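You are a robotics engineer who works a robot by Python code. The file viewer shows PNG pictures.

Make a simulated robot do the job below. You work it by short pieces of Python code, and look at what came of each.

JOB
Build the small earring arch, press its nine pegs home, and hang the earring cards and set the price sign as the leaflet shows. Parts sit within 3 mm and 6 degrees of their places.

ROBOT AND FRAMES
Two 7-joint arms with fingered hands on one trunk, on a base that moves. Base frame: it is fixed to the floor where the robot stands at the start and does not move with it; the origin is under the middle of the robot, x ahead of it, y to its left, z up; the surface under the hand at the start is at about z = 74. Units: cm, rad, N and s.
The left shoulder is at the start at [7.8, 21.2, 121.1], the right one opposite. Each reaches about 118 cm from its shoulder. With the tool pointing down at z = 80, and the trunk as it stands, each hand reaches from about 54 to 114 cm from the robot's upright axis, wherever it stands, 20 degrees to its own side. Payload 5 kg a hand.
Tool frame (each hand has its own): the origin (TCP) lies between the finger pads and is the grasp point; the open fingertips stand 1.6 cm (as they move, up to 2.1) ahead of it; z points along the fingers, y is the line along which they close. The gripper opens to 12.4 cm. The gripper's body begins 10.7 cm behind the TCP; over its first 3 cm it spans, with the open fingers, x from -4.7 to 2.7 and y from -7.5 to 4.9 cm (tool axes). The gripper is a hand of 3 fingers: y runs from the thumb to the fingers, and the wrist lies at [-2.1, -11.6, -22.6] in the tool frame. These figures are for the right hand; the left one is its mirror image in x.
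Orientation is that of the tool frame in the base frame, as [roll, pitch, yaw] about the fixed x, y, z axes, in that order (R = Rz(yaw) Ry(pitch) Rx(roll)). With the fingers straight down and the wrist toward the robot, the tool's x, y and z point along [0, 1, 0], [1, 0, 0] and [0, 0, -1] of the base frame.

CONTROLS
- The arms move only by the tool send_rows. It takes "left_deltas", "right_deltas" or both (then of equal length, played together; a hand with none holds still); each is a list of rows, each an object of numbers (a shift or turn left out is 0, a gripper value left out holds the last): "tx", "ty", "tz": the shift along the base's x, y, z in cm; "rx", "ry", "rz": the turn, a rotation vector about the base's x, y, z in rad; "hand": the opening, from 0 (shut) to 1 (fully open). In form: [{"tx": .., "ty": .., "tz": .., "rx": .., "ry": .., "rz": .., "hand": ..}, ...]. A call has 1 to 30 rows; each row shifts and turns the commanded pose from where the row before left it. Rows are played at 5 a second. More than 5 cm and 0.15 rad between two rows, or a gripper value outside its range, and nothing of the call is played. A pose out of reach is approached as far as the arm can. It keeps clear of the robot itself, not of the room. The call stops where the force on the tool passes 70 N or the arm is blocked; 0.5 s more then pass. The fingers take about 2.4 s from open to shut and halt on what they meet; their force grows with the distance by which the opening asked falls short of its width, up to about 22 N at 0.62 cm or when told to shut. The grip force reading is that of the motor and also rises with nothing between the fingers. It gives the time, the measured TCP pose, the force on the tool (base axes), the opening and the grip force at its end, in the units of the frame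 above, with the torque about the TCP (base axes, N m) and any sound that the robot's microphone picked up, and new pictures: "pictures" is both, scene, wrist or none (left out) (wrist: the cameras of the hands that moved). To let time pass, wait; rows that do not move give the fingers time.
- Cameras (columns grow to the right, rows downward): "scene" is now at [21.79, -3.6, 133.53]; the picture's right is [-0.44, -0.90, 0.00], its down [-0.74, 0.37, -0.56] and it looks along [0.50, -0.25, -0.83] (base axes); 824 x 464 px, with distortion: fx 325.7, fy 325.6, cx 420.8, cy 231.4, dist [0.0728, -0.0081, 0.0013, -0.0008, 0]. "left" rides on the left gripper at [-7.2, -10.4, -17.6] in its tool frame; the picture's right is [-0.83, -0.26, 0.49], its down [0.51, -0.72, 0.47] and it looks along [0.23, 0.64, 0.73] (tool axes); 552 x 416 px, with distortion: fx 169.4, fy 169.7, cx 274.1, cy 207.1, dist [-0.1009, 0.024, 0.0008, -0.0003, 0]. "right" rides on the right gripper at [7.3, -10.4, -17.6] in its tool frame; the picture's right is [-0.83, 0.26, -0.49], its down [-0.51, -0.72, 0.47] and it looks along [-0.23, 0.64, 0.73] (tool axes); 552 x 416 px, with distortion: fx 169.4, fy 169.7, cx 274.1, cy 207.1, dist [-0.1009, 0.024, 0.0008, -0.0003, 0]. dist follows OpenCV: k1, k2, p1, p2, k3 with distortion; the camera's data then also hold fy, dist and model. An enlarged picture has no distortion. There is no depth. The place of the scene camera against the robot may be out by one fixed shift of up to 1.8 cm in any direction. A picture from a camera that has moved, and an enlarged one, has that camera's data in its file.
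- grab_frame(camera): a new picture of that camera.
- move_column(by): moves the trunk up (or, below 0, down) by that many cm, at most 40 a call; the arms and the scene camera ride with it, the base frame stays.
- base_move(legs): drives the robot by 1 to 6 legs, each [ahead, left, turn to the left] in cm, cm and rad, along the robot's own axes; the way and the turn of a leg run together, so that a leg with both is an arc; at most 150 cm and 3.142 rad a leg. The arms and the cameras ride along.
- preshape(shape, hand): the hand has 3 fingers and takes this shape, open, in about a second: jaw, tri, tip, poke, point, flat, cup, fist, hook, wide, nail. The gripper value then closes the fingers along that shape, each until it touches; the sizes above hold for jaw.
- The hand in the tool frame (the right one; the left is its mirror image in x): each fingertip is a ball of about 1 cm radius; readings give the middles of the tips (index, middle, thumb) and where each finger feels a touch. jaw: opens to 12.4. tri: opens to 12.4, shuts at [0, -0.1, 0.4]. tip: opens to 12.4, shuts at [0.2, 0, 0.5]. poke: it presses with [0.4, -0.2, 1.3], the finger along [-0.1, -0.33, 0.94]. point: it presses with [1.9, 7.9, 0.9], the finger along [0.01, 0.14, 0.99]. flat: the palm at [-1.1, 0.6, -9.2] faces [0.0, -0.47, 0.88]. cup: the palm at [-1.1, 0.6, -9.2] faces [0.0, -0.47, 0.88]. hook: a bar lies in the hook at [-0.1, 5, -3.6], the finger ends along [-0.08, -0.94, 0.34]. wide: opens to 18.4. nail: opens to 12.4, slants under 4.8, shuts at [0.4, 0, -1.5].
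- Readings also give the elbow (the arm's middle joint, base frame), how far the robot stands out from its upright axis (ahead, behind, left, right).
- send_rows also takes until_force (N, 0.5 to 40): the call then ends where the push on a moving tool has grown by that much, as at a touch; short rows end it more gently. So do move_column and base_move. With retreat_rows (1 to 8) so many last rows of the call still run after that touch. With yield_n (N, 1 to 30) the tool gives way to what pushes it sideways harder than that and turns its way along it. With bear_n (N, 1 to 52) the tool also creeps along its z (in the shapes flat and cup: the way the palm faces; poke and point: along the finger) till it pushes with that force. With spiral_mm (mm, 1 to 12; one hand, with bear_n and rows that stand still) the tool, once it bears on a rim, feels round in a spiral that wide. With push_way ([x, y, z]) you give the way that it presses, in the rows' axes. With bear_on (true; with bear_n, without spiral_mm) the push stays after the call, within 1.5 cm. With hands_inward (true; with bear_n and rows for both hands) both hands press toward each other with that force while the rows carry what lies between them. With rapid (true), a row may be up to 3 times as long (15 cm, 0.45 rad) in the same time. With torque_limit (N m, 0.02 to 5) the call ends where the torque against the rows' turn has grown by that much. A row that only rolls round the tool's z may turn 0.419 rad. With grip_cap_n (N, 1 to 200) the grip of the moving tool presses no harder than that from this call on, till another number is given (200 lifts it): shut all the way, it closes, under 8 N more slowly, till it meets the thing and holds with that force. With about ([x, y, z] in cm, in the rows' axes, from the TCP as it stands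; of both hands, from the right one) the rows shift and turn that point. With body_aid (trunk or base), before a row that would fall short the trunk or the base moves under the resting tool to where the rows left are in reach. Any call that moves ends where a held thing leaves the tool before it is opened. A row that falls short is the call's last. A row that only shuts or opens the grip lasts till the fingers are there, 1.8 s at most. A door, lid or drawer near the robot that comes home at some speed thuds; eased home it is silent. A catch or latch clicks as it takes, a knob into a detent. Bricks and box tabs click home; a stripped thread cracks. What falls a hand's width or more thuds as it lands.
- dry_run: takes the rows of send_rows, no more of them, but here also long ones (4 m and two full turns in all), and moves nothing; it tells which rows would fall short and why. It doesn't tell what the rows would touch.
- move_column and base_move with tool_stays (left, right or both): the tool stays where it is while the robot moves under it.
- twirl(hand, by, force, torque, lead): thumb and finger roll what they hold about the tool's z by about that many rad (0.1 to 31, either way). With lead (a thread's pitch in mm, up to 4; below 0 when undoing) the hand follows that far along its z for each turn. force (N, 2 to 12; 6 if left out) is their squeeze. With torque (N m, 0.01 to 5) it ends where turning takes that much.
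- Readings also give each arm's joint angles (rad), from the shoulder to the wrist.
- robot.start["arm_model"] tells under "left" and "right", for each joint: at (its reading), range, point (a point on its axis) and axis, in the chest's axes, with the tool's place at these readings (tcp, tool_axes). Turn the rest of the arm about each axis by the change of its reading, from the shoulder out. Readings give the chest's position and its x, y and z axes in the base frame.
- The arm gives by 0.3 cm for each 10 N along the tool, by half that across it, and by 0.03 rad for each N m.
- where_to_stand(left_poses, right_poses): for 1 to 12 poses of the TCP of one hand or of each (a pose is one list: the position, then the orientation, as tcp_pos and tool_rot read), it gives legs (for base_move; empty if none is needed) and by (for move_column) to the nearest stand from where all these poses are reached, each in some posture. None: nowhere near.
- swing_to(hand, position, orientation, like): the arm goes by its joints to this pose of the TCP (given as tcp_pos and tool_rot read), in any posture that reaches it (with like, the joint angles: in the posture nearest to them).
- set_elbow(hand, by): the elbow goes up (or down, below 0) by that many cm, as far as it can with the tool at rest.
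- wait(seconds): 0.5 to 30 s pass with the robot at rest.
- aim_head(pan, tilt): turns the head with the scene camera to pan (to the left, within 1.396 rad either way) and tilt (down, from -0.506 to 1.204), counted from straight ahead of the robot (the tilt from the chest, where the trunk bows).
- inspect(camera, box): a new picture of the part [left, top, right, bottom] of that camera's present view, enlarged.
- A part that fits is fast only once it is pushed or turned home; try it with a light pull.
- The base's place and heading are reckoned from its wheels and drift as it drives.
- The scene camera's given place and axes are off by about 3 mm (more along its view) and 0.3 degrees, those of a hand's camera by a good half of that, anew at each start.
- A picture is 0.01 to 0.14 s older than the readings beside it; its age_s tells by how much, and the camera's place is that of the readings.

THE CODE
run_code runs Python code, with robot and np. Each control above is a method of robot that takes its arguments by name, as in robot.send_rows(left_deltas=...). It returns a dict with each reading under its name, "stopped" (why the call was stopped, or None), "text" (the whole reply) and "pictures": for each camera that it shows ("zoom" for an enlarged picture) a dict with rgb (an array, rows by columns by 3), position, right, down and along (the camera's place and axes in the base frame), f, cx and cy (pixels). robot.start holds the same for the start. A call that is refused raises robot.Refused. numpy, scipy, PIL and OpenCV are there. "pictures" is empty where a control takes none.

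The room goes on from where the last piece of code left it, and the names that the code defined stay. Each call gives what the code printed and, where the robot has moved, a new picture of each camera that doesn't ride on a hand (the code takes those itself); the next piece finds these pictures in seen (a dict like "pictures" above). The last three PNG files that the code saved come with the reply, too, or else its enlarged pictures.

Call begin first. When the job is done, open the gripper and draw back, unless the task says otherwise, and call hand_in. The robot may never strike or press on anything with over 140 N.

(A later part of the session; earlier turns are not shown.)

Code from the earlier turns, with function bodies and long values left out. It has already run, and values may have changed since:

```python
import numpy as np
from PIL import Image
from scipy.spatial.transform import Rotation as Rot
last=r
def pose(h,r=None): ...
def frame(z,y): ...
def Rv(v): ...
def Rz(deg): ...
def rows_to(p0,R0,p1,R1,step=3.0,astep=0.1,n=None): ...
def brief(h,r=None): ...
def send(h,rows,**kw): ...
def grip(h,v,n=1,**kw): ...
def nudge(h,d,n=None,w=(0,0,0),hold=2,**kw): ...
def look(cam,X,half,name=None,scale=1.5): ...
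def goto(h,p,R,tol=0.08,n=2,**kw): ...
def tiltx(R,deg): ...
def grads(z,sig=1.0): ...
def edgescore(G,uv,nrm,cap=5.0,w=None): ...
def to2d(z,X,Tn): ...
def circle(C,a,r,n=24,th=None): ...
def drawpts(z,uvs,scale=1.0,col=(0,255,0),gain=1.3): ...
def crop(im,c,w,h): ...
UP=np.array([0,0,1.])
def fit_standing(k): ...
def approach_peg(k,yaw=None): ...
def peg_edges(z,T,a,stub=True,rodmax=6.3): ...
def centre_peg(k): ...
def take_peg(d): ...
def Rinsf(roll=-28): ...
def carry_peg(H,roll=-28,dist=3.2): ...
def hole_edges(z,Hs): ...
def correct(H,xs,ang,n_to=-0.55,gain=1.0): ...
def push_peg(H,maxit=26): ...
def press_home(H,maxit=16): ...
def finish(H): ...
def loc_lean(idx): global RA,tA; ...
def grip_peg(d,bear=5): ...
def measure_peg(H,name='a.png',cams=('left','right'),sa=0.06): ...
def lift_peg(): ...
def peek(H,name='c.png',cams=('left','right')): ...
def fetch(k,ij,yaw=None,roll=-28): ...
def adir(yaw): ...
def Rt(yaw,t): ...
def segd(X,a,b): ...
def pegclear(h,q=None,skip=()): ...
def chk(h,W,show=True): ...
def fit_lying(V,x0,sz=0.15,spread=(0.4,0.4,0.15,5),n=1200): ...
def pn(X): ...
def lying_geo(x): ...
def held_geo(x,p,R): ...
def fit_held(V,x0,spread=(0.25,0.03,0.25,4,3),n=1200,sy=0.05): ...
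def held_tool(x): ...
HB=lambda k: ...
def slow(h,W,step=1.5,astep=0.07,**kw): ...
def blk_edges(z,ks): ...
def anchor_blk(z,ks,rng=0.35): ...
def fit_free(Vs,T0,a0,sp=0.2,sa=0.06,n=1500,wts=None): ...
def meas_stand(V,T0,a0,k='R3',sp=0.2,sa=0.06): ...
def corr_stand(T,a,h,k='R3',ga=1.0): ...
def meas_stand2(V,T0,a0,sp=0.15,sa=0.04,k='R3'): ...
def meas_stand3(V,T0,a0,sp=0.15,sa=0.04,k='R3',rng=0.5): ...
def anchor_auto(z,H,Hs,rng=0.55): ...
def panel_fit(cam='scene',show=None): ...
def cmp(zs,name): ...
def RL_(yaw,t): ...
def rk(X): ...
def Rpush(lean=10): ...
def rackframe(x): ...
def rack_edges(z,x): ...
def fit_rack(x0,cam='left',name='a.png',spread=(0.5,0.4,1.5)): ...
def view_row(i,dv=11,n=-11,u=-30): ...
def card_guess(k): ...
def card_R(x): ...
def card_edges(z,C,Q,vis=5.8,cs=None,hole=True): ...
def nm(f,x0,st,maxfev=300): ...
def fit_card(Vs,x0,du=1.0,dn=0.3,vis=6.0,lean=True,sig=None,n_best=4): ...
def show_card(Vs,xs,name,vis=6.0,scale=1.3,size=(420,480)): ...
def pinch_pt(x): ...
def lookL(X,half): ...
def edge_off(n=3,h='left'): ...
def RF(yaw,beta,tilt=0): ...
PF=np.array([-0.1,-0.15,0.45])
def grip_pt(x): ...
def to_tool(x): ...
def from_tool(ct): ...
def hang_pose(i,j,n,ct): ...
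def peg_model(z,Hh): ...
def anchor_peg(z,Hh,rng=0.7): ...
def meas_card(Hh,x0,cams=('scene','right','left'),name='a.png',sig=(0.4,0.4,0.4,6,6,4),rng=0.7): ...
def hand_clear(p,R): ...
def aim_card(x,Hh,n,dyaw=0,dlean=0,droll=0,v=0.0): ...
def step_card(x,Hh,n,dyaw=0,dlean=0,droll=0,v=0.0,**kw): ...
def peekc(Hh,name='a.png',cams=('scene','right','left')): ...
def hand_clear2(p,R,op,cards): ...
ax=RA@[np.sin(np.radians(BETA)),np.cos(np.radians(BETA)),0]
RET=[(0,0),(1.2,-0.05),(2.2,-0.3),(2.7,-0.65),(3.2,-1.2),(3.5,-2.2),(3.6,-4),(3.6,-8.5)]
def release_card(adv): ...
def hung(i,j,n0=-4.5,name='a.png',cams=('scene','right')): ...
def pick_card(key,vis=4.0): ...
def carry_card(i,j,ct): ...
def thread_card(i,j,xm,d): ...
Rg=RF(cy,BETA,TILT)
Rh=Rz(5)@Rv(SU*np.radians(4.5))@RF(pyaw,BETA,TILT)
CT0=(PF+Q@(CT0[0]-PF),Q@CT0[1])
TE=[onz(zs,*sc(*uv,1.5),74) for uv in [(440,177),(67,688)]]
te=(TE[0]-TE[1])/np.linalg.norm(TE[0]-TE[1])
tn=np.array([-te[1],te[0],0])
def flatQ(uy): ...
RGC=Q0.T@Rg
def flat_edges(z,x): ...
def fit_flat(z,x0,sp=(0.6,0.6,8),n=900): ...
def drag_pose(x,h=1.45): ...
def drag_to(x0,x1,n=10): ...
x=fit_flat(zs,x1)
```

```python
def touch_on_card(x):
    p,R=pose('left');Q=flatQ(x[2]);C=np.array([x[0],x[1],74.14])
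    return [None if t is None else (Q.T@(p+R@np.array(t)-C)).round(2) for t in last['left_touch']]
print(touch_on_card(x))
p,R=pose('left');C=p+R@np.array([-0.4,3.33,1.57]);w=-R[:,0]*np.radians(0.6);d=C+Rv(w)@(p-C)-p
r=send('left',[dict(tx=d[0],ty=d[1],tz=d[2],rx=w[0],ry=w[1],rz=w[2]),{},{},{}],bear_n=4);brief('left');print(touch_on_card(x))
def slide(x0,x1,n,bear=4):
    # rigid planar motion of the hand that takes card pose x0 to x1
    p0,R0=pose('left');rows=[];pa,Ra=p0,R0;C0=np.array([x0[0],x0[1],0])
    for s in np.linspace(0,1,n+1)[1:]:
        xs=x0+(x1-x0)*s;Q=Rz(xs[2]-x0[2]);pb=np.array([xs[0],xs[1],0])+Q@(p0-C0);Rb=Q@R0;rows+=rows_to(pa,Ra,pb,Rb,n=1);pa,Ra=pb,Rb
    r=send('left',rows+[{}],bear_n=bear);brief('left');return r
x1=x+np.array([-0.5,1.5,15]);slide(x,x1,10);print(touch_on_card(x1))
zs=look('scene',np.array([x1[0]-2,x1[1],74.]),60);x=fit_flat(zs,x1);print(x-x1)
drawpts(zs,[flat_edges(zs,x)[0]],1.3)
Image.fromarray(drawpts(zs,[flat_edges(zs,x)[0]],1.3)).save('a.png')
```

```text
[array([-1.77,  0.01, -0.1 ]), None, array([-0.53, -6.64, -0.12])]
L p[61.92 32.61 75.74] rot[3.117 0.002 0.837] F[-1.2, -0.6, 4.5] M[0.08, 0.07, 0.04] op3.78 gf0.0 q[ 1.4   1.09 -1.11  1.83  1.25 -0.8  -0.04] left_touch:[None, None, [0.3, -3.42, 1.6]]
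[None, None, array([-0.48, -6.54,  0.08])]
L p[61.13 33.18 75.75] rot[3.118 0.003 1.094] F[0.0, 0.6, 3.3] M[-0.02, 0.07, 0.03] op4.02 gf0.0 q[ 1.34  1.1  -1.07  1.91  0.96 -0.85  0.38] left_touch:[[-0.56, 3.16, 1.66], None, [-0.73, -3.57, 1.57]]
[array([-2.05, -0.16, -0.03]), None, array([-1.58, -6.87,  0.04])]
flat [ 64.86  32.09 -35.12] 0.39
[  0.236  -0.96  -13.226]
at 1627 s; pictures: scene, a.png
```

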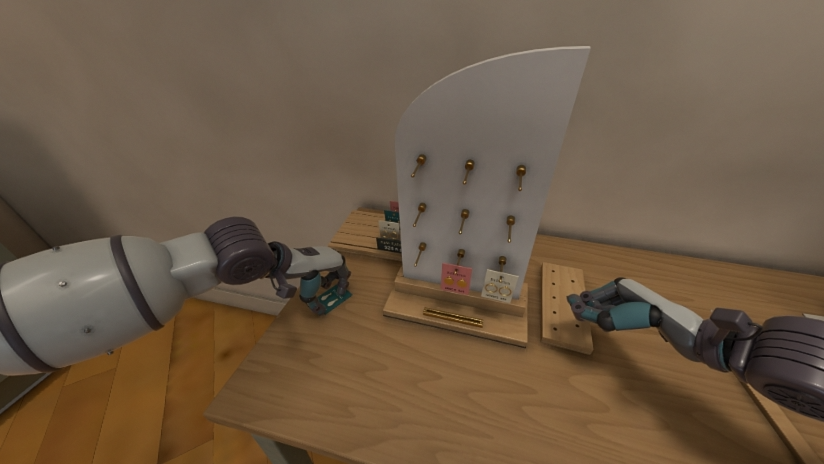

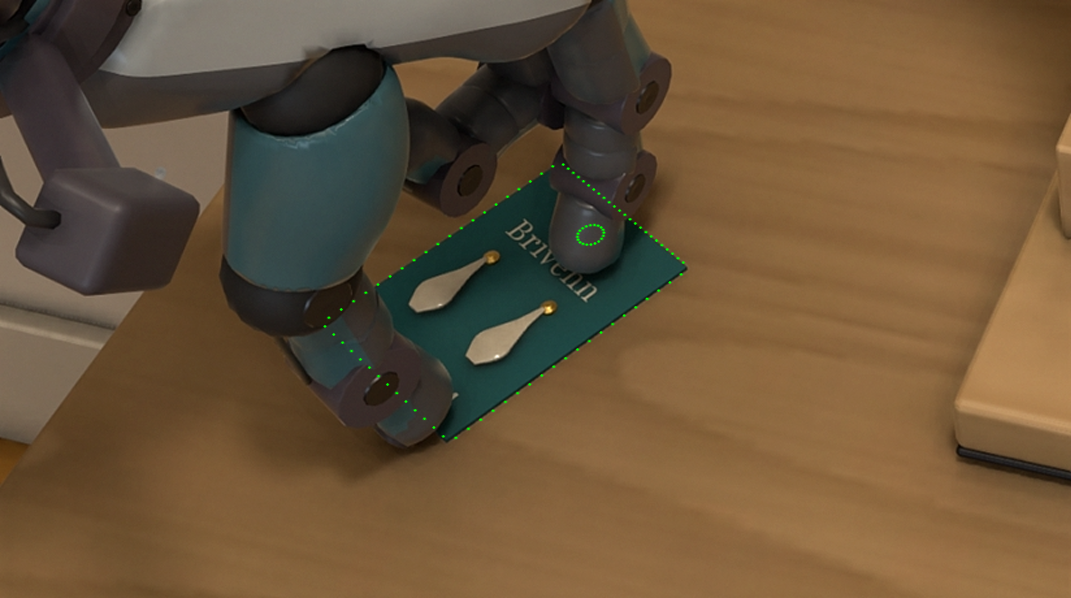

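```python
r=nudge('left',[0,0,1.5],n=3,hold=0);grip('left',0.24,3)
print(last['left_fingertips'],last['left_opening'])
def drag_pose(x,h=1.62,tl=-0.9,A=(-1.3,-0.1),B=(-0.05,-5.65)):
    Q=flatQ(x[2]);C=np.array([x[0],x[1],74.14]);A=C+Q@[A[0],A[1],0];B=C+Q@[B[0],B[1],0];R=tiltx(frame(-UP,A-B),tl);return (A+B)/2+UP*h+R@[0.1,0.08,0],R
p,R=drag_pose(x);goto('left',p+UP*0.6,R,step=1.0)
zs=look('scene',np.array([x[0]-2,x[1],74.]),60);x=fit_flat(zs,x,sp=(0.2,0.2,3),n=300)
p,R=drag_pose(x);goto('left',p+UP*0.5,R,step=1.0)
r=nudge('left',[0,0,-1.0],n=8,hold=0,until_force=2);r=send('left',[{},{},{}],bear_n=4);brief('left');print(touch_on_card(x))
zs=look('scene',np.array([x[0]-2,x[1],74.]),60);Image.fromarray(drawpts(zs,[flat_edges(zs,x)[0]],1.3)).save('a.png')
```

```text
[[-0.18, 2.54, 0.49], [1.31, -0.37, -5.75], [0.0, -2.59, 0.32]] 2.99
flat [ 64.84  32.07 -35.5 ] 0.47
L p[62.3  33.22 75.88] rot[3.129 0.009 0.728] F[0.1, 0.3, 3.3] M[0.11, 0.1, -0.03] op3.04 gf0.0 q[ 1.4   1.07 -1.08  1.76  1.39 -0.84 -0.26] left_touch:[None, None, [-0.5, -3.07, 1.6]]
[None, None, array([-0.36, -5.83, -0.11])]
at 1636 s; pictures: scene, a.png
```

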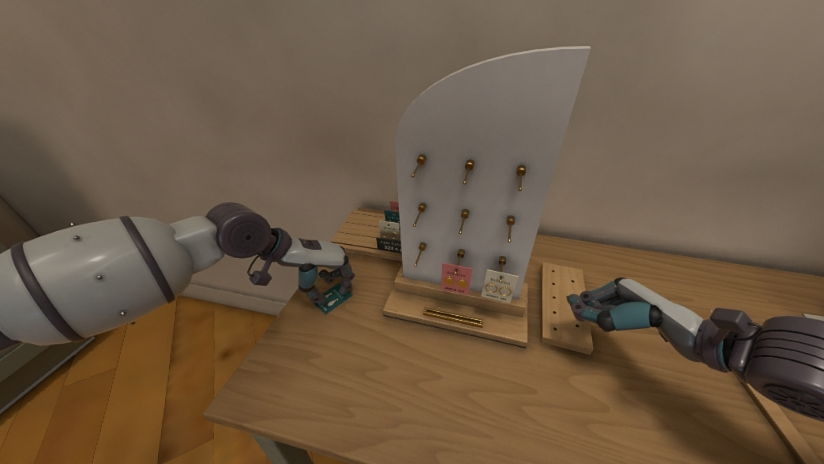

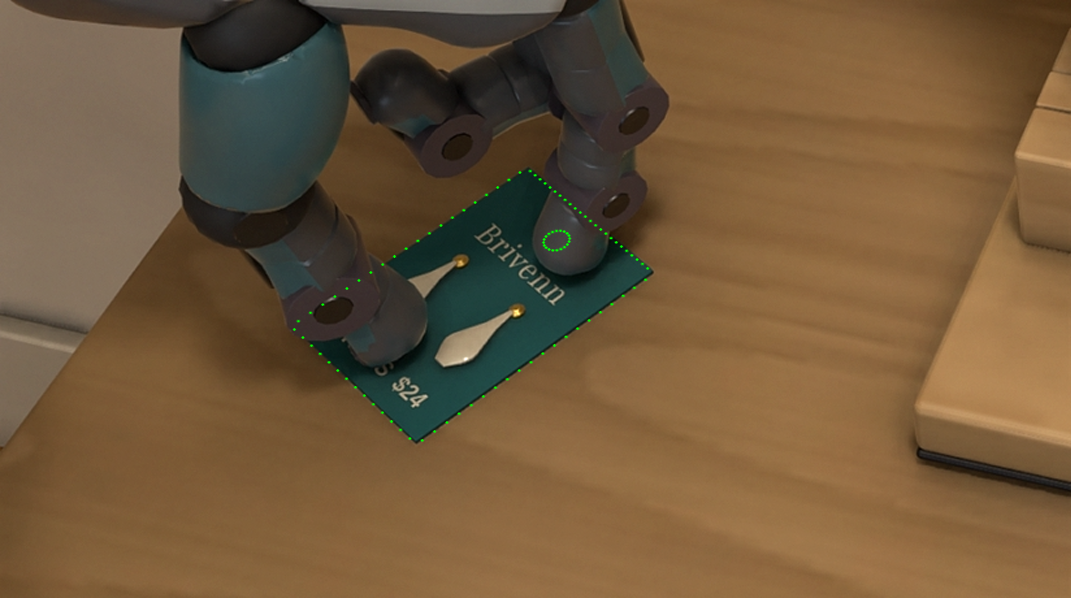

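```python
def level(bear=5,n=6):
    for k in range(n):
        t=last['left_touch']
        if t[0] is not None and t[2] is not None: return True
        s=1 if t[0] is None else -1
        p,R=pose('left');C=p+R@np.array(t[2] if s==1 else t[0]);w=R[:,0]*np.radians(0.4)*s;d=C+Rv(w)@(p-C)-p
        r=send('left',[dict(tx=d[0],ty=d[1],tz=d[2],rx=w[0],ry=w[1],rz=w[2]),{},{}],bear_n=bear);print(r['left_touch'],r['left_wrist_force'],r['left_moment'])
level(6)
x1=x+np.array([-0.5,1.5,15]);slide(x,x1,10,6);print(touch_on_card(x1))
zs=look('scene',np.array([x1[0]-2,x1[1],74.]),60);x=fit_flat(zs,x1);print(x-x1)
Image.fromarray(drawpts(zs,[flat_edges(zs,x)[0]],1.3)).save('a.png')
```

```text
[[-0.48, 2.68, 1.72], None, [-0.51, -3.0, 1.61]] [0.4, -1.0, 6.2] [-0.02, -0.02, -0.02]
L p[61.8  33.96 75.72] rot[3.134 0.001 0.993] F[0.6, -0.8, 5.8] M[-0.05, -0.02, 0.0] op2.99 gf0.0 q[ 1.35  1.1  -1.06  1.86  1.11 -0.84  0.18] left_touch:[[-0.53, 2.71, 1.71], None, [-0.53, -3.03, 1.56]]
[array([-1.64,  0.02,  0.11]), None, array([-0.38, -5.58,  0.  ])]
flat [ 64.44  32.67 -29.82] 0.46
[ 0.094 -0.895 -9.321]
at 1639 s; pictures: scene, a.png
```

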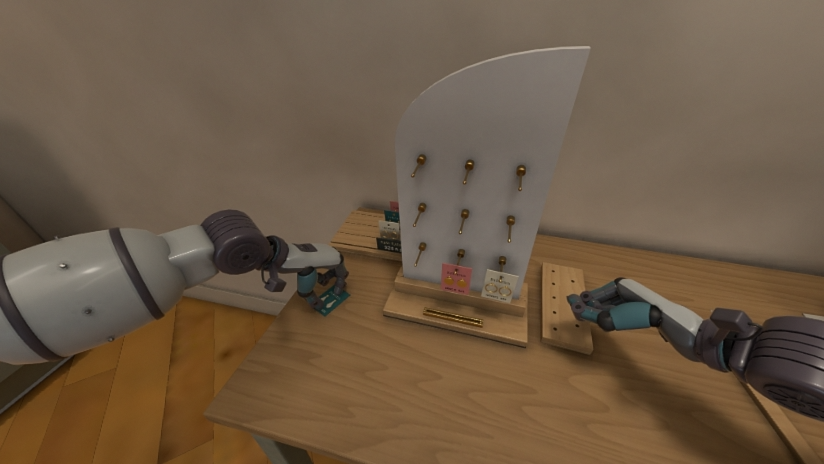

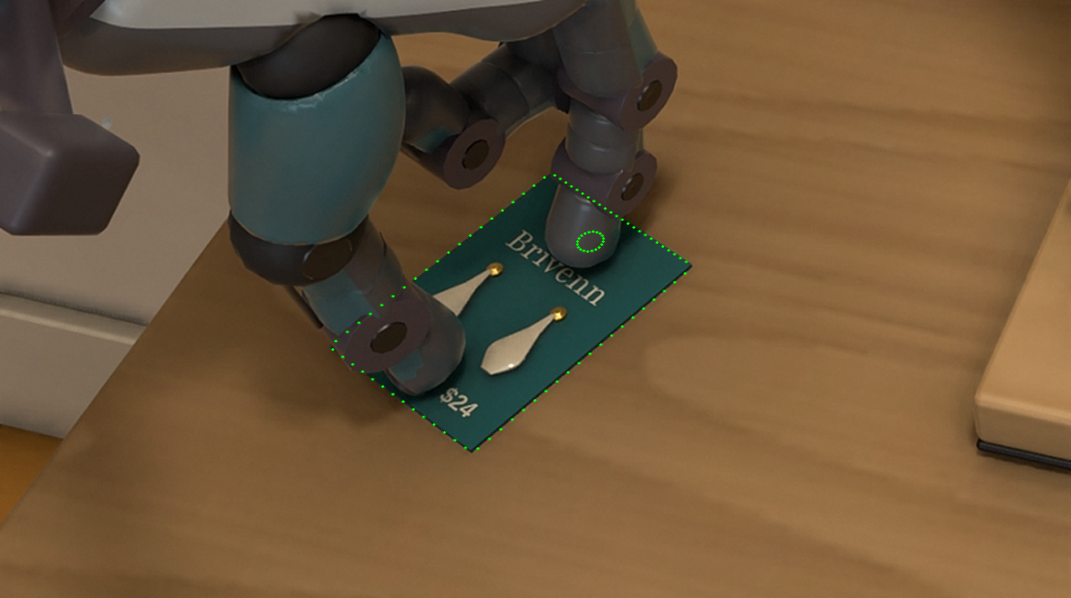

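```python
r=nudge('left',[0,0,1.5],n=3,hold=0);grip('left',0.48,4)
print(last['left_fingertips'],last['left_opening'])
def clamp_pose(x,h=1.65,l=-1.2):
    Q=flatQ(x[2]);C=np.array([x[0],x[1],74.0]);R=tiltx(frame(-UP,Q[:,1]),-0.5);return C+Q@[l,-2.71,0]+UP*h+R@[0.1,0.05,0],R
zs=look('scene',np.array([x[0]-2,x[1],74.]),60);x=fit_flat(zs,x,sp=(0.2,0.2,3),n=300)
p,R=clamp_pose(x);goto('left',p+UP*0.6,R,step=1.0)
r=nudge('left',[0,0,-1.0],n=8,hold=0,until_force=1.5);r=send('left',[{},{},{}],bear_n=3);brief('left');level(3);print(touch_on_card(x))
zs=look('scene',np.array([x[0]-2,x[1],74.]),60);Image.fromarray(drawpts(zs,[flat_edges(zs,x)[0]],1.3)).save('a.png')
```

```text
[[0.06, 3.89, 0.51], [1.31, -0.37, -5.75], [0.01, -3.99, 0.39]] 5.61
flat [ 64.4   32.67 -30.21] 0.62
L p[61.57 32.94 75.72] rot[3.136 0.004 1.045] F[0.9, -0.2, 3.6] M[0.07, 0.13, -0.01] op5.65 gf0.0 q[ 1.34  1.08 -1.05  1.88  1.03 -0.87  0.28] left_touch:[[-0.41, 4.29, 1.68], None, [-0.51, -4.62, 1.61]]
[array([-1.6 ,  1.72,  0.07]), None, array([-1.72, -7.19,  0.05])]
at 1646 s; pictures: scene, a.png
```

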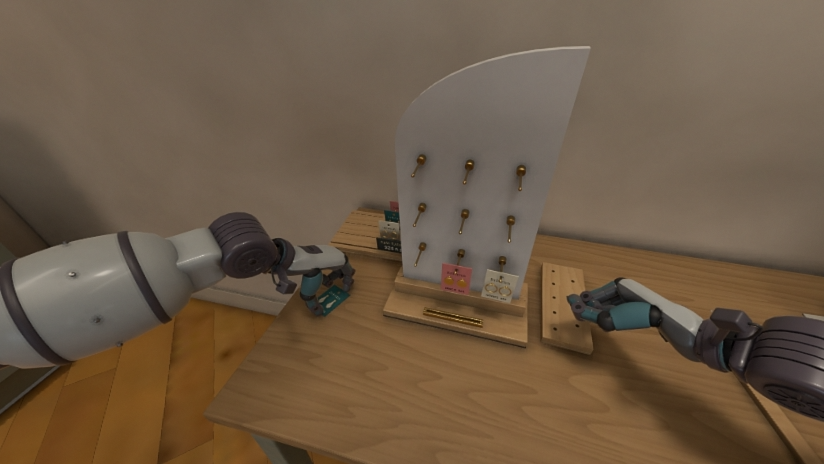

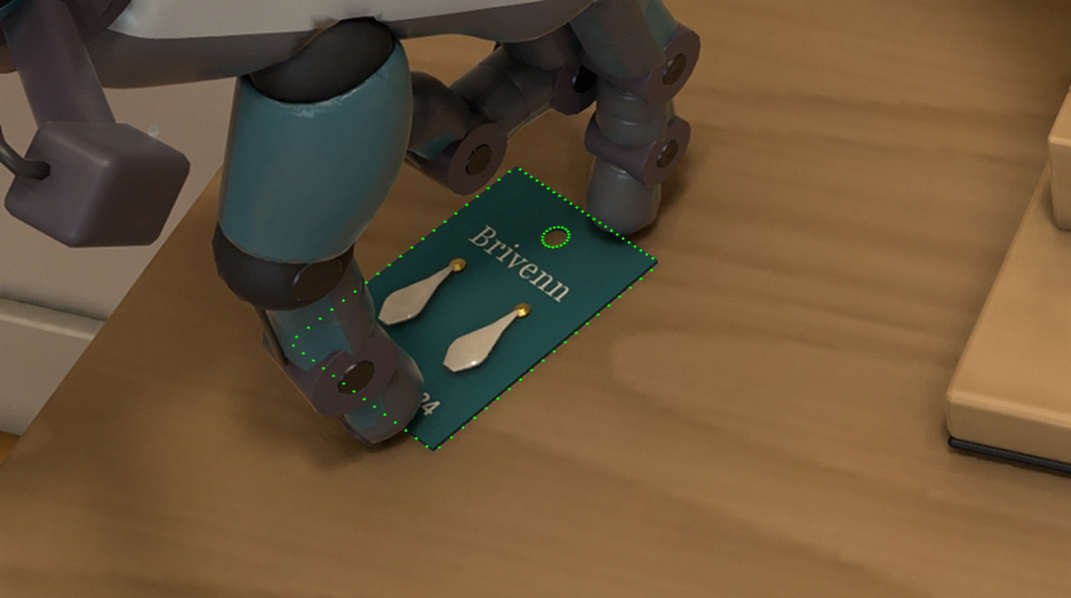

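```python
for hv in (0.41,0.37,0.335):
    r=send('left',[{'hand':hv},{},{},{}],grip_cap_n=3,bear_n=2);print(hv,r['left_opening'],r['left_grip_force'],r['left_wrist_force'],touch_on_card(x))
zs=look('scene',np.array([x[0]-2,x[1],74.]),60);Image.fromarray(drawpts(zs,[flat_edges(zs,x)[0]],1.3)).save('a.png')
```

```text
0.41 5.07 0.9 [0.2, -0.3, 2.5] [array([-1.43,  1.27,  0.04]), None, array([-0.94, -6.36, -0.01])]
0.37 4.79 2.5 [1.2, 0.0, 2.9] [array([-1.52,  1.  , -0.04]), None, array([-1.59, -6.3 , -0.01])]
0.335 4.09 2.5 [-1.0, -0.3, 4.7] [array([-1.64,  0.69,  0.11]), None, array([-1.61, -6.12, -0.  ])]
at 1649 s; pictures: scene, a.png
```

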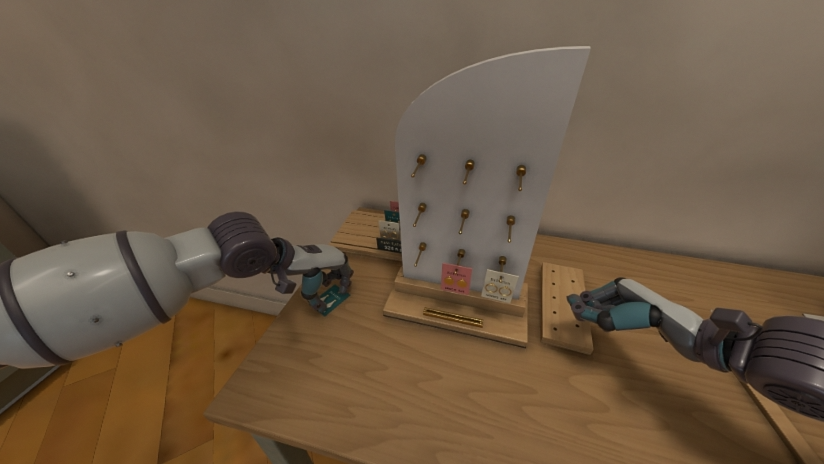

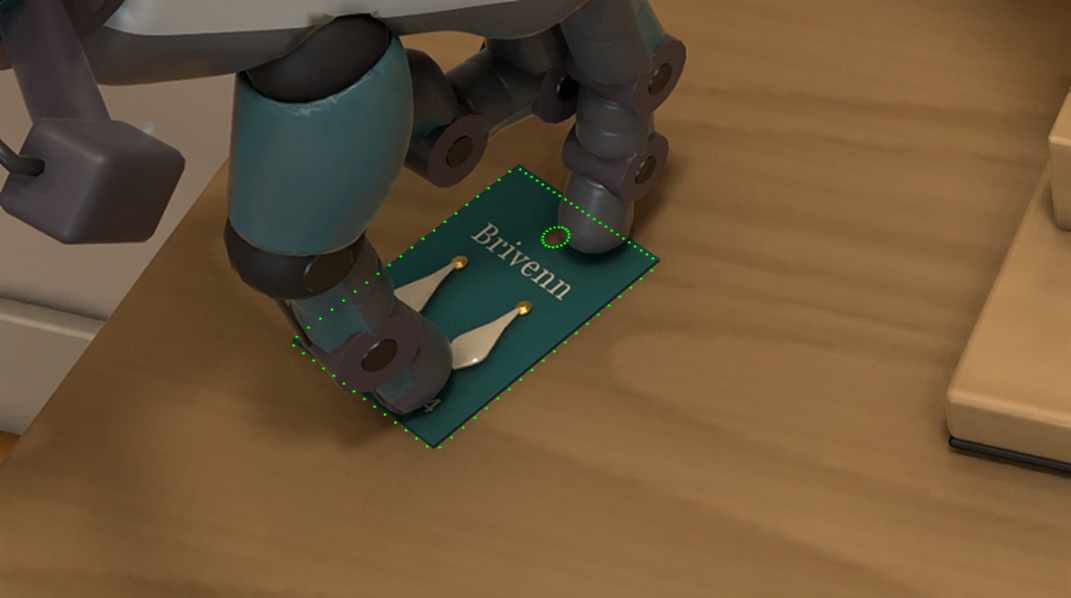

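```python
r=nudge('left',[0,0,1.2],n=3,hold=0);grip('left',0.28,3,grip_cap_n=6)
zs=look('scene',np.array([x[0]-2,x[1],74.]),60);x=fit_flat(zs,x,sp=(0.2,0.2,3),n=300)
p,R=clamp_pose(x,l=-4.0);goto('left',p+UP*0.6,R,step=1.0)
r=nudge('left',[0,0,-1.0],n=8,hold=0,until_force=1.5);r=send('left',[{},{},{}],bear_n=3);brief('left');level(3);print(touch_on_card(x))
Q=flatQ(x[2]);r=send('left',[dict(tx=Q[0,0]*0.2,ty=Q[1,0]*0.2)]*9+[{}],bear_n=3);brief('left');print(touch_on_card(x))
x0=x.copy();zs=look('scene',np.array([x[0]-2,x[1],74.]),60);x=fit_flat(zs,x+np.r_[Q[:2,0]*0.8,0],sp=(0.4,0.4,4),n=500);print(Q[:2,:2].T@(x-x0)[:2],(x-x0)[2],touch_on_card(x))
Image.fromarray(drawpts(zs,[flat_edges(zs,x)[0]],1.3)).save('a.png')
```

```text
flat [ 64.47  32.67 -30.31] 0.47
L p[60.1  30.64 75.64] rot[ 3.135 -0.004  1.038] F[0.7, 0.6, 2.8] M[-0.04, -0.03, 0.0] op3.55 gf0.0 q[ 1.32  1.07 -1.05  1.93  0.97 -0.9   0.34] left_touch:[[-0.54, 3.05, 1.68], None, [-0.51, -3.23, 1.61]]
[array([-4.51,  0.31,  0.16]), None, array([-4.45, -5.97,  0.13])]
L p[61.01 32.16 75.68] rot[ 3.133 -0.004  1.038] F[0.2, 0.6, 2.0] M[-0.03, 0.01, 0.0] op3.55 gf0.0 q[ 1.33  1.08 -1.04  1.9   1.   -0.88  0.3 ] left_touch:[[0.07, 2.77, 1.65], None, [0.11, -3.25, 1.62]]
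[array([-2.12,  0.05,  0.09]), None, array([-2.06, -5.97,  0.11])]
flat [ 65.03  33.31 -38.52] 0.4
[0.831 0.154] -8.205111205778625 [array([-2.94,  0.32,  0.09]), None, array([-3.74, -5.65,  0.11])]
at 1659 s; pictures: scene, a.png
```

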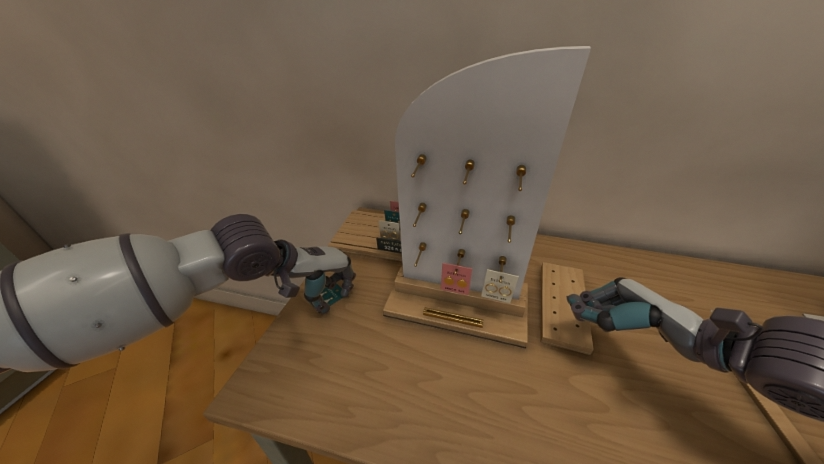

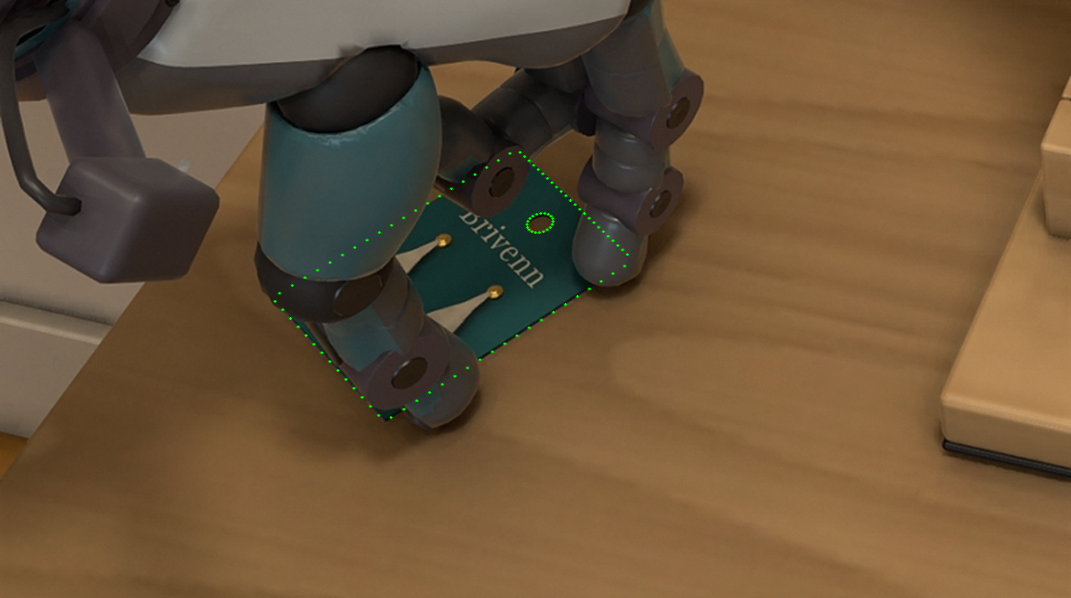

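```python
def arc(adv,dth,n=10,bear=3,side=0):
    p0,R0=pose('left');rows=[];a=np.cross(UP,R0[:,1]);a/=np.linalg.norm(a);b=np.cross(a,UP)
    for k in range(n):
        Qz=Rz(dth*(k+0.5)/n);d=Qz@(a*adv+b*side)/n;rows.append(dict(tx=d[0],ty=d[1],rz=np.radians(dth)/n))
    r=send('left',rows+[{}],bear_n=bear);brief('left')
def seecard(xg,sp=(0.6,0.6,8)):
    global x
    zs=look('scene',np.array([xg[0]-2,xg[1],74.]),60);x=fit_flat(zs,xg,sp=sp,n=700);print(touch_on_card(x),'edge dist of hole',round(float(tn[:2]@(x[:2]-TE[0][:2])),2))
    Image.fromarray(drawpts(zs,[flat_edges(zs,x)[0]],1.3)).save('a.png')
arc(2.0,18,12);seecard(x+np.array([-0.2,2.3,18]))
```

```text
L p[61.8  34.13 75.77] rot[ 3.133 -0.005  1.35 ] F[0.1, -0.1, 2.9] M[-0.05, 0.0, 0.01] op3.59 gf0.1 q[ 1.27  1.06 -0.99  1.94  0.76 -1.    0.69] left_touch:[[0.12, 2.8, 1.55], None, [-0.55, -3.23, 1.58]]
flat [ 65.63  36.13 -28.34] 0.4
[array([-2.7 ,  0.25, -0.1 ]), None, array([-4.98, -5.37, -0.02])] edge dist of hole -6.37
at 1661 s; pictures: scene, a.png
```

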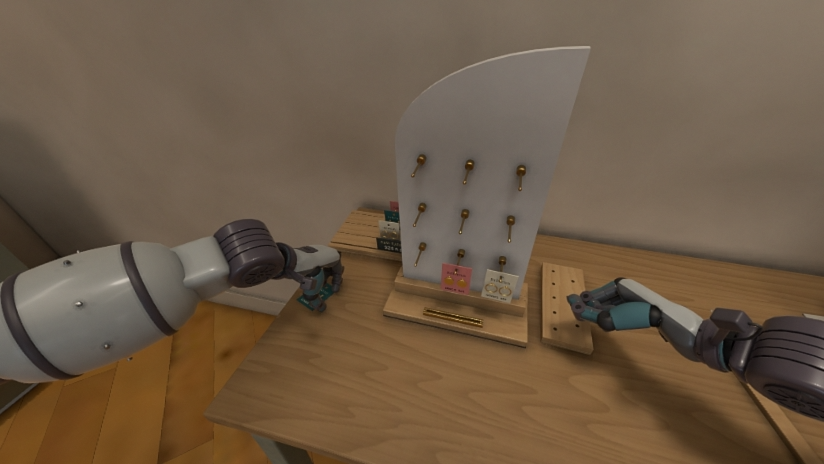

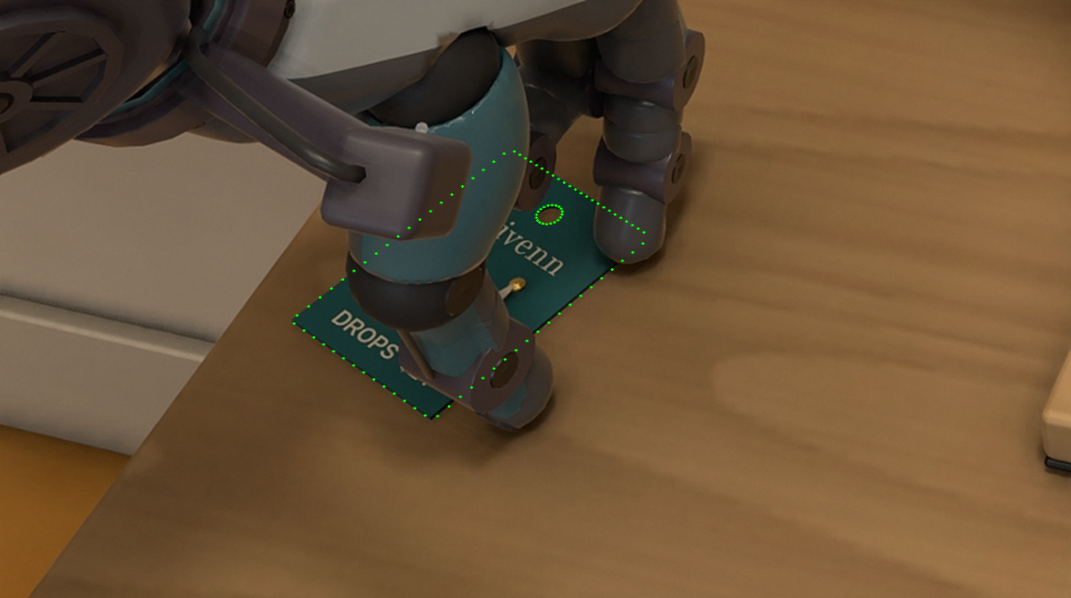

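```python
r=nudge('left',[0,0,1.5],n=4,hold=0);seecard(x,sp=(0.3,0.3,3))
def cage_pose(x,ang=50,h=1.65):
    Q=flatQ(x[2]);C=np.array([x[0],x[1],74.0]);R=tiltx(frame(-UP,adir(x[2]-ang)),-0.5);return C+Q@[0,-2.71,0]+UP*h+R@[0.1,0.1,0],R
chk('left',[cage_pose(x,h=3)]+[cage_pose(x+np.array([0,1,20])*k) for k in (1,2,3)])
```

```text
flat [ 65.62  36.14 -28.45] 0.47
Traceback (most recent call last):
  File "code230", line 1, in <module>
    r=nudge('left',[0,0,1.5],n=4,hold=0);seecard(x,sp=(0.3,0.3,3))
                                         ~~~~~~~^^^^^^^^^^^^^^^^^^
  File "code229", line 8, in seecard
    zs=look('scene',np.array([xg[0]-2,xg[1],74.]),60);x=fit_flat(zs,xg,sp=sp,n=700);print(touch_on_card(x),'edge dist of hole',round(float(tn[:2]@(x[:2]-TE[0][:2])),2))
                                                                                          ~~~~~~~~~~~~~^^^
  File "code223", line 3, in touch_on_card
    return [None if t is None else (Q.T@(p+R@np.array(t)-C)).round(2) for t in last['left_touch']]
                                                                               ~~~~^^^^^^^^^^^^^^
KeyError: 'left_touch'
at 1663 s; pictures: scene, 2185_zoom.png
```

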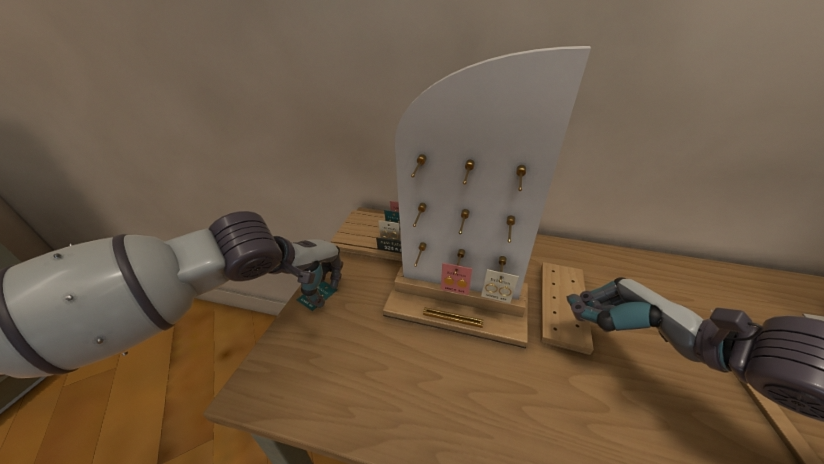

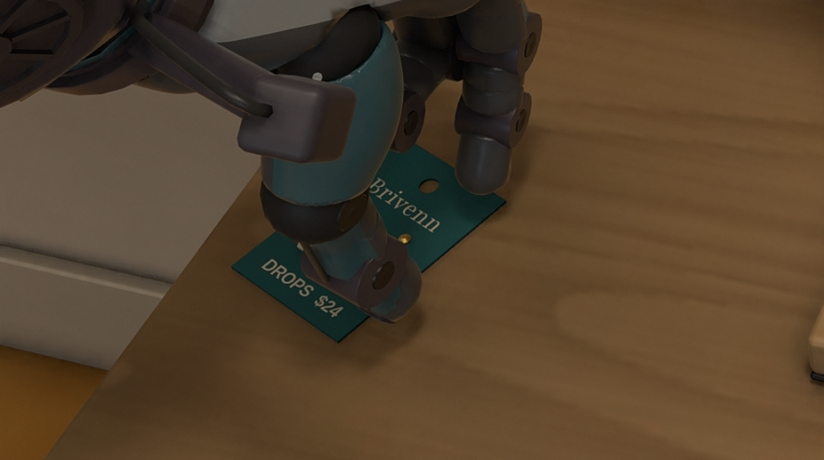

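```python
def touch_on_card(x):
    p,R=pose('left');Q=flatQ(x[2]);C=np.array([x[0],x[1],74.14])
    return [None if t is None else (Q.T@(p+R@np.array(t)-C)).round(2) for t in last.get('left_touch',[None]*3)]
def cage_pose(x,ang=50,h=1.65):
    Q=flatQ(x[2]);C=np.array([x[0],x[1],74.0]);R=tiltx(frame(-UP,adir(x[2]-ang)),-0.5);return C+Q@[0,-2.71,0]+UP*h+R@[0.1,0.1,0],R
chk('left',[cage_pose(x,h=3)]+[cage_pose(x+np.array([0,1,20])*k) for k in (1,2,3)])
```

```text
[ 1.38  0.98 -0.92  1.53  1.74 -1.19 -1.04] 0.0 {'table': (4.8, 'pip')}
[ 1.32  1.05 -0.93  1.65  1.57 -0.97 -0.64] 0.0 {'table': (3.4, 'pip')}
[ 1.28  1.09 -0.93  1.77  1.27 -0.86 -0.11] 0.0 {'table': (3.4, 'pip')}
[ 1.22  1.08 -0.9   1.85  0.92 -0.93  0.43] 0.0 {'table': (3.4, 'pip')}
at 1663 s; pictures: none, as the robot has not moved
```

```python
r=nudge('left',[0,0,1.0],n=2,hold=0);grip('left',0.57,3)
p,R=cage_pose(x,52);slow('left',[(p+UP*2,R)],1.5,0.1);goto('left',p+UP*0.6,R,step=1.0)
r=nudge('left',[0,0,-1.0],n=8,hold=0,until_force=1.5);r=send('left',[{},{},{}],bear_n=3);brief('left');level(3);print(touch_on_card(x),last['left_opening'])
for hv in (0.52,0.48,0.45):
    r=send('left',[{'hand':hv},{},{}],bear_n=2.5);print(hv,r['left_opening'],r['left_grip_force'],r['left_wrist_force'],touch_on_card(x))
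seecard(x,sp=(0.3,0.3,4))
```

```text
L p[63.38 37.26 77.63] rot[3.125 0.    0.167] F[0.0, 0.1, 0.0] M[0.03, -0.01, 0.01] op6.97 gf0.1 q[ 1.43  0.99 -0.99  1.52  1.79 -1.19 -1.08]
L p[63.31 37.3  75.66] rot[3.136 0.    0.167] F[-0.3, -0.1, 3.6] M[0.12, 0.05, -0.04] op6.97 gf0.0 q[ 1.41  0.98 -0.99  1.5   1.77 -1.18 -1.09] left_touch:[[-0.41, 4.89, 1.59], None, [-0.47, -5.26, 1.61]]
[array([-4.19,  0.11,  0.04]), None, array([ 3.77, -6.19,  0.12])] 6.97
0.52 5.88 0.9 [0.1, -1.4, 2.5] [None, None, array([ 3.05, -5.77,  0.09])]
0.48 5.98 0.1 [-0.4, -0.2, 1.6] [None, None, array([ 3.2 , -5.73,  0.04])]
0.45 5.36 0.0 [0.2, -0.5, 3.0] [array([-3.51, -0.42,  0.17]), None, array([ 2.82, -5.5 ,  0.2 ])]
flat [ 65.35  36.56 -24.01] 0.58
[array([-3.75, -0.27,  0.17]), None, array([ 2.96, -4.85,  0.2 ])] edge dist of hole -5.98
at 1676 s; pictures: scene, a.png
```

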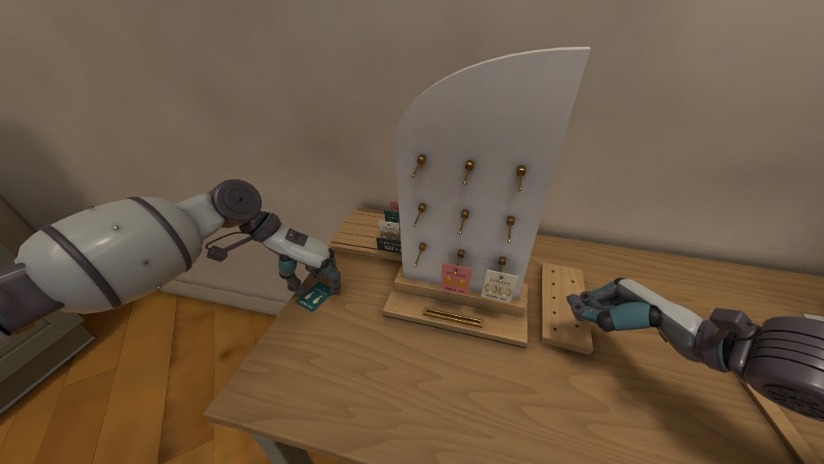

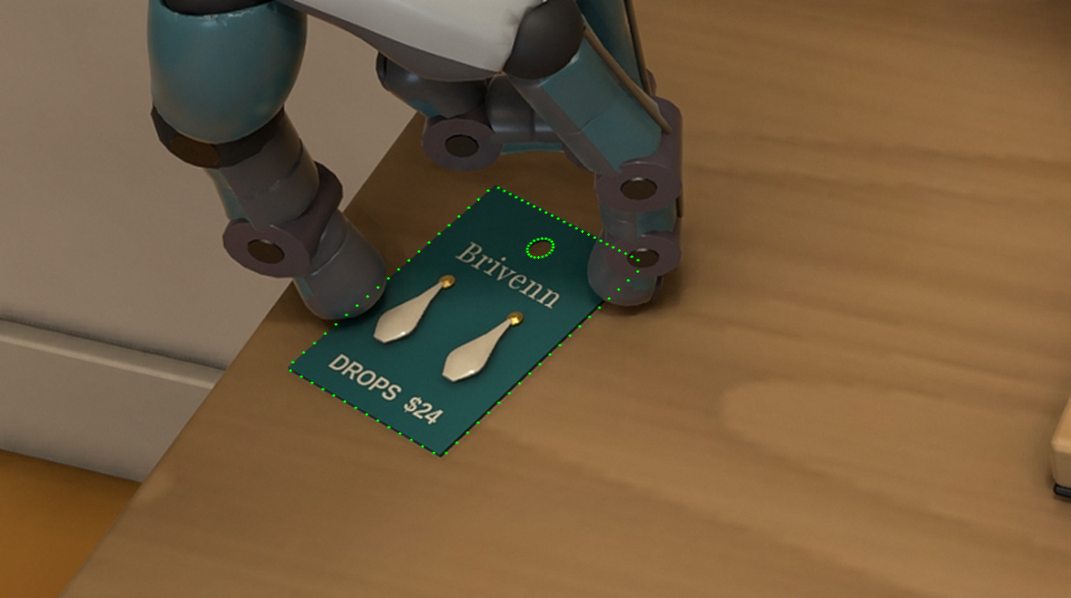

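```python
def turn(dth,sh,n=14,bear=3):
    global x
    p0=pose('left')[0];d=tn*sh
    r=send('left',[dict(tx=d[0]/n,ty=d[1]/n,rz=np.radians(dth)/n)]*n+[{}],bear_n=bear);brief('left')
    c=p0[:2]+d[:2]+(Rz(dth)@np.r_[x[:2]-p0[:2],0])[:2];seecard(np.r_[c,x[2]+dth-2])
turn(28,1.5)
```

```text
L p[63.27 37.42 75.69] rot[3.136 0.001 0.228] F[-0.6, -0.6, 1.0] M[0.02, 0.02, 0.03] op5.6 gf0.1 q[ 1.4   0.99 -0.98  1.52  1.76 -1.14 -1.03] STOP:stopped in row 4 (left hand): the held thing left the tool; the commanded pose is now the measured one
flat [ 66.21  38.74 -20.01] 0.24
[None, None, None] edge dist of hole -3.71
at 1677 s; pictures: scene, a.png
```

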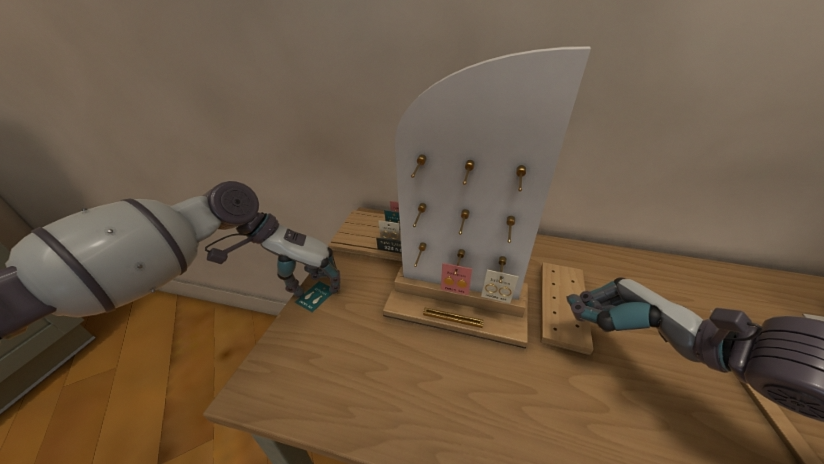

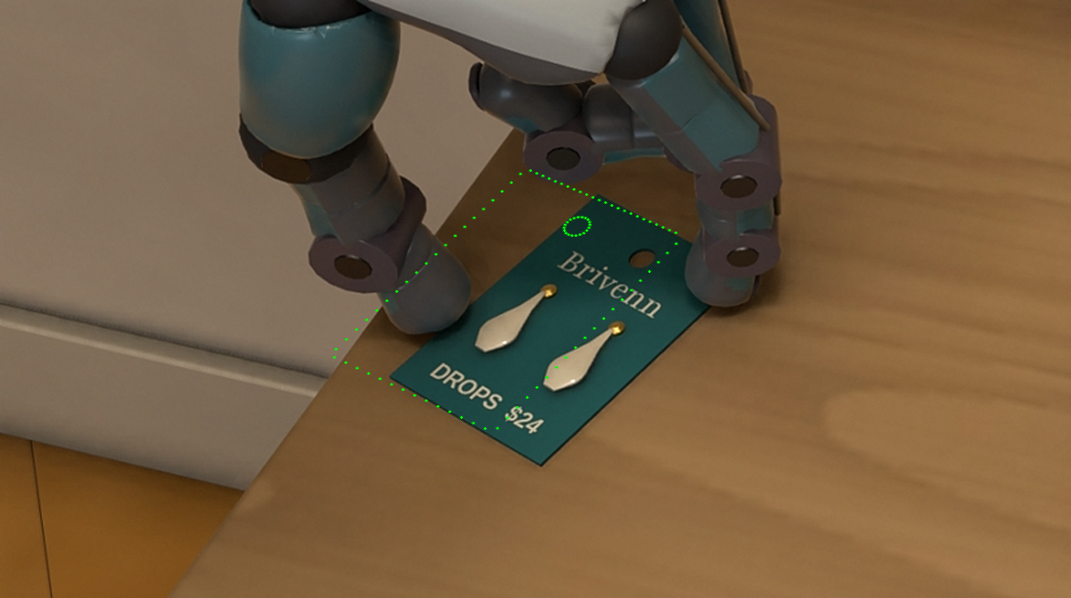

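```python
seecard(np.array([65.3,36.6,-23]),sp=(0.3,0.3,3))
r=send('left',[{},{},{}],bear_n=3);level(3)
def turn(dth,sh,n=14,bear=3):
    global x
    p0,R0=pose('left');d=tn*sh
    r=send('left',[dict(tx=d[0]/n,ty=d[1]/n,rz=np.radians(dth)/n)]*n+[{}],bear_n=bear);brief('left')
    p1,R1=pose('left');dth=np.degrees(Rot.from_matrix(R1@R0.T).as_rotvec()[2])
    c=p1[:2]+(Rz(dth)@np.r_[x[:2]-p0[:2],0])[:2];seecard(np.r_[c,x[2]+dth-2])
turn(25,1.3)
```

```text
flat [ 65.33  36.55 -24.36] 0.61
[None, None, None] edge dist of hole -6.0
L p[63.5  38.58 75.64] rot[3.128 0.    0.671] F[0.0, 0.1, 5.0] M[0.04, 0.08, -0.01] op5.43 gf0.1 q[ 1.34  1.08 -0.98  1.67  1.52 -0.89 -0.5 ] left_touch:[[0.02, 3.97, 1.62], None, [-0.58, -4.4, 1.53]]
flat [65.76 38.38 -6.87] 0.57
[array([-2.86,  0.58,  0.07]), None, array([ 2.6 , -5.79,  0.09])] edge dist of hole -4.13
at 1682 s; pictures: scene, a.png
```

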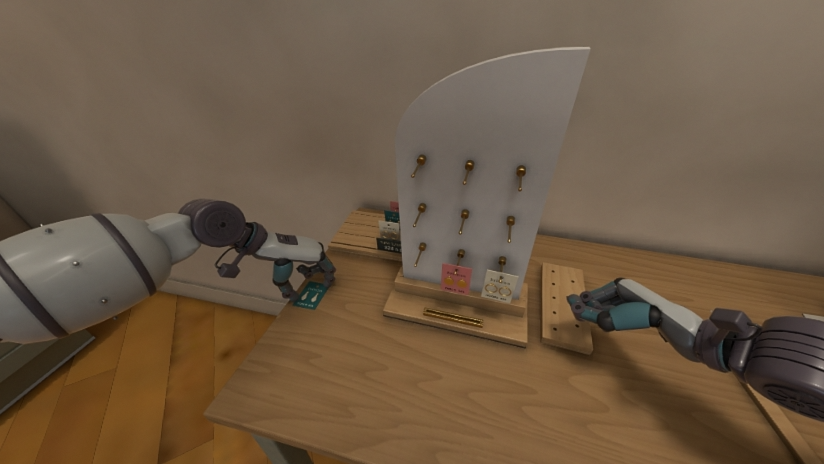

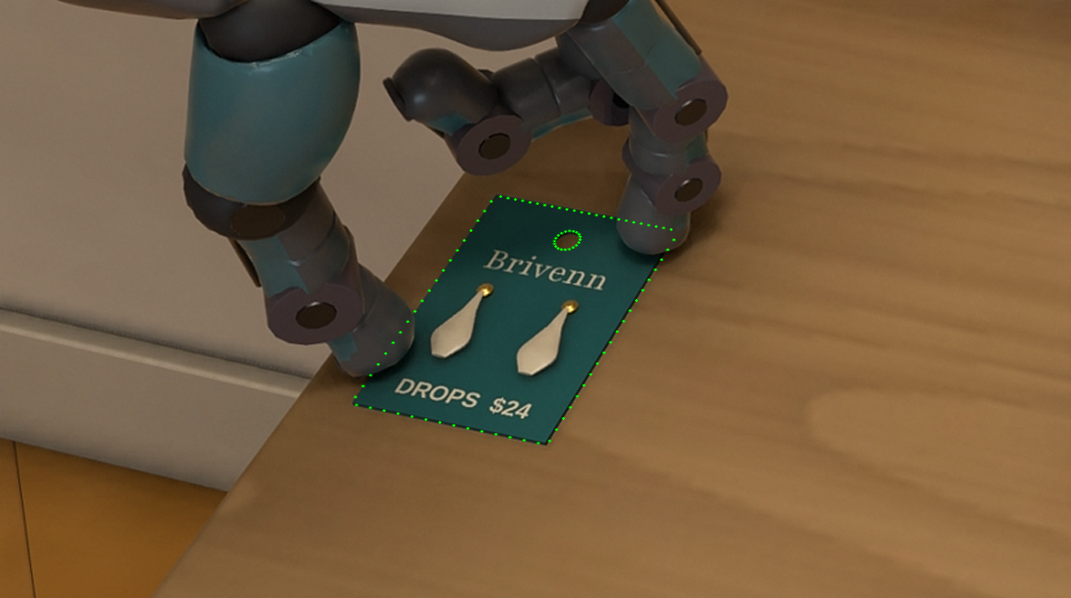

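```python
r=send('left',[{'hand':0.415},{},{},{}],bear_n=3);print(r['left_opening'],touch_on_card(x),r['stopped'])
turn(18,1.3)
```

```text
5.32 [None, None, None] stopped in row 4 (left hand): the held thing left the tool; the commanded pose is now the measured one
L p[63.55 40.06 75.55] rot[ 3.135 -0.002  0.987] F[-1.7, 0.6, 2.3] M[0.01, 0.1, 0.04] op4.9 gf0.0 q[ 1.3   1.12 -0.97  1.76  1.24 -0.83 -0.02] left_touch:[None, None, [-0.45, -4.1, 1.62]]
flat [65.12 38.91  7.54] 0.4
[None, None, array([ 3.69, -4.78,  0.24])] edge dist of hole -3.69
at 1687 s; pictures: scene, a.png
```

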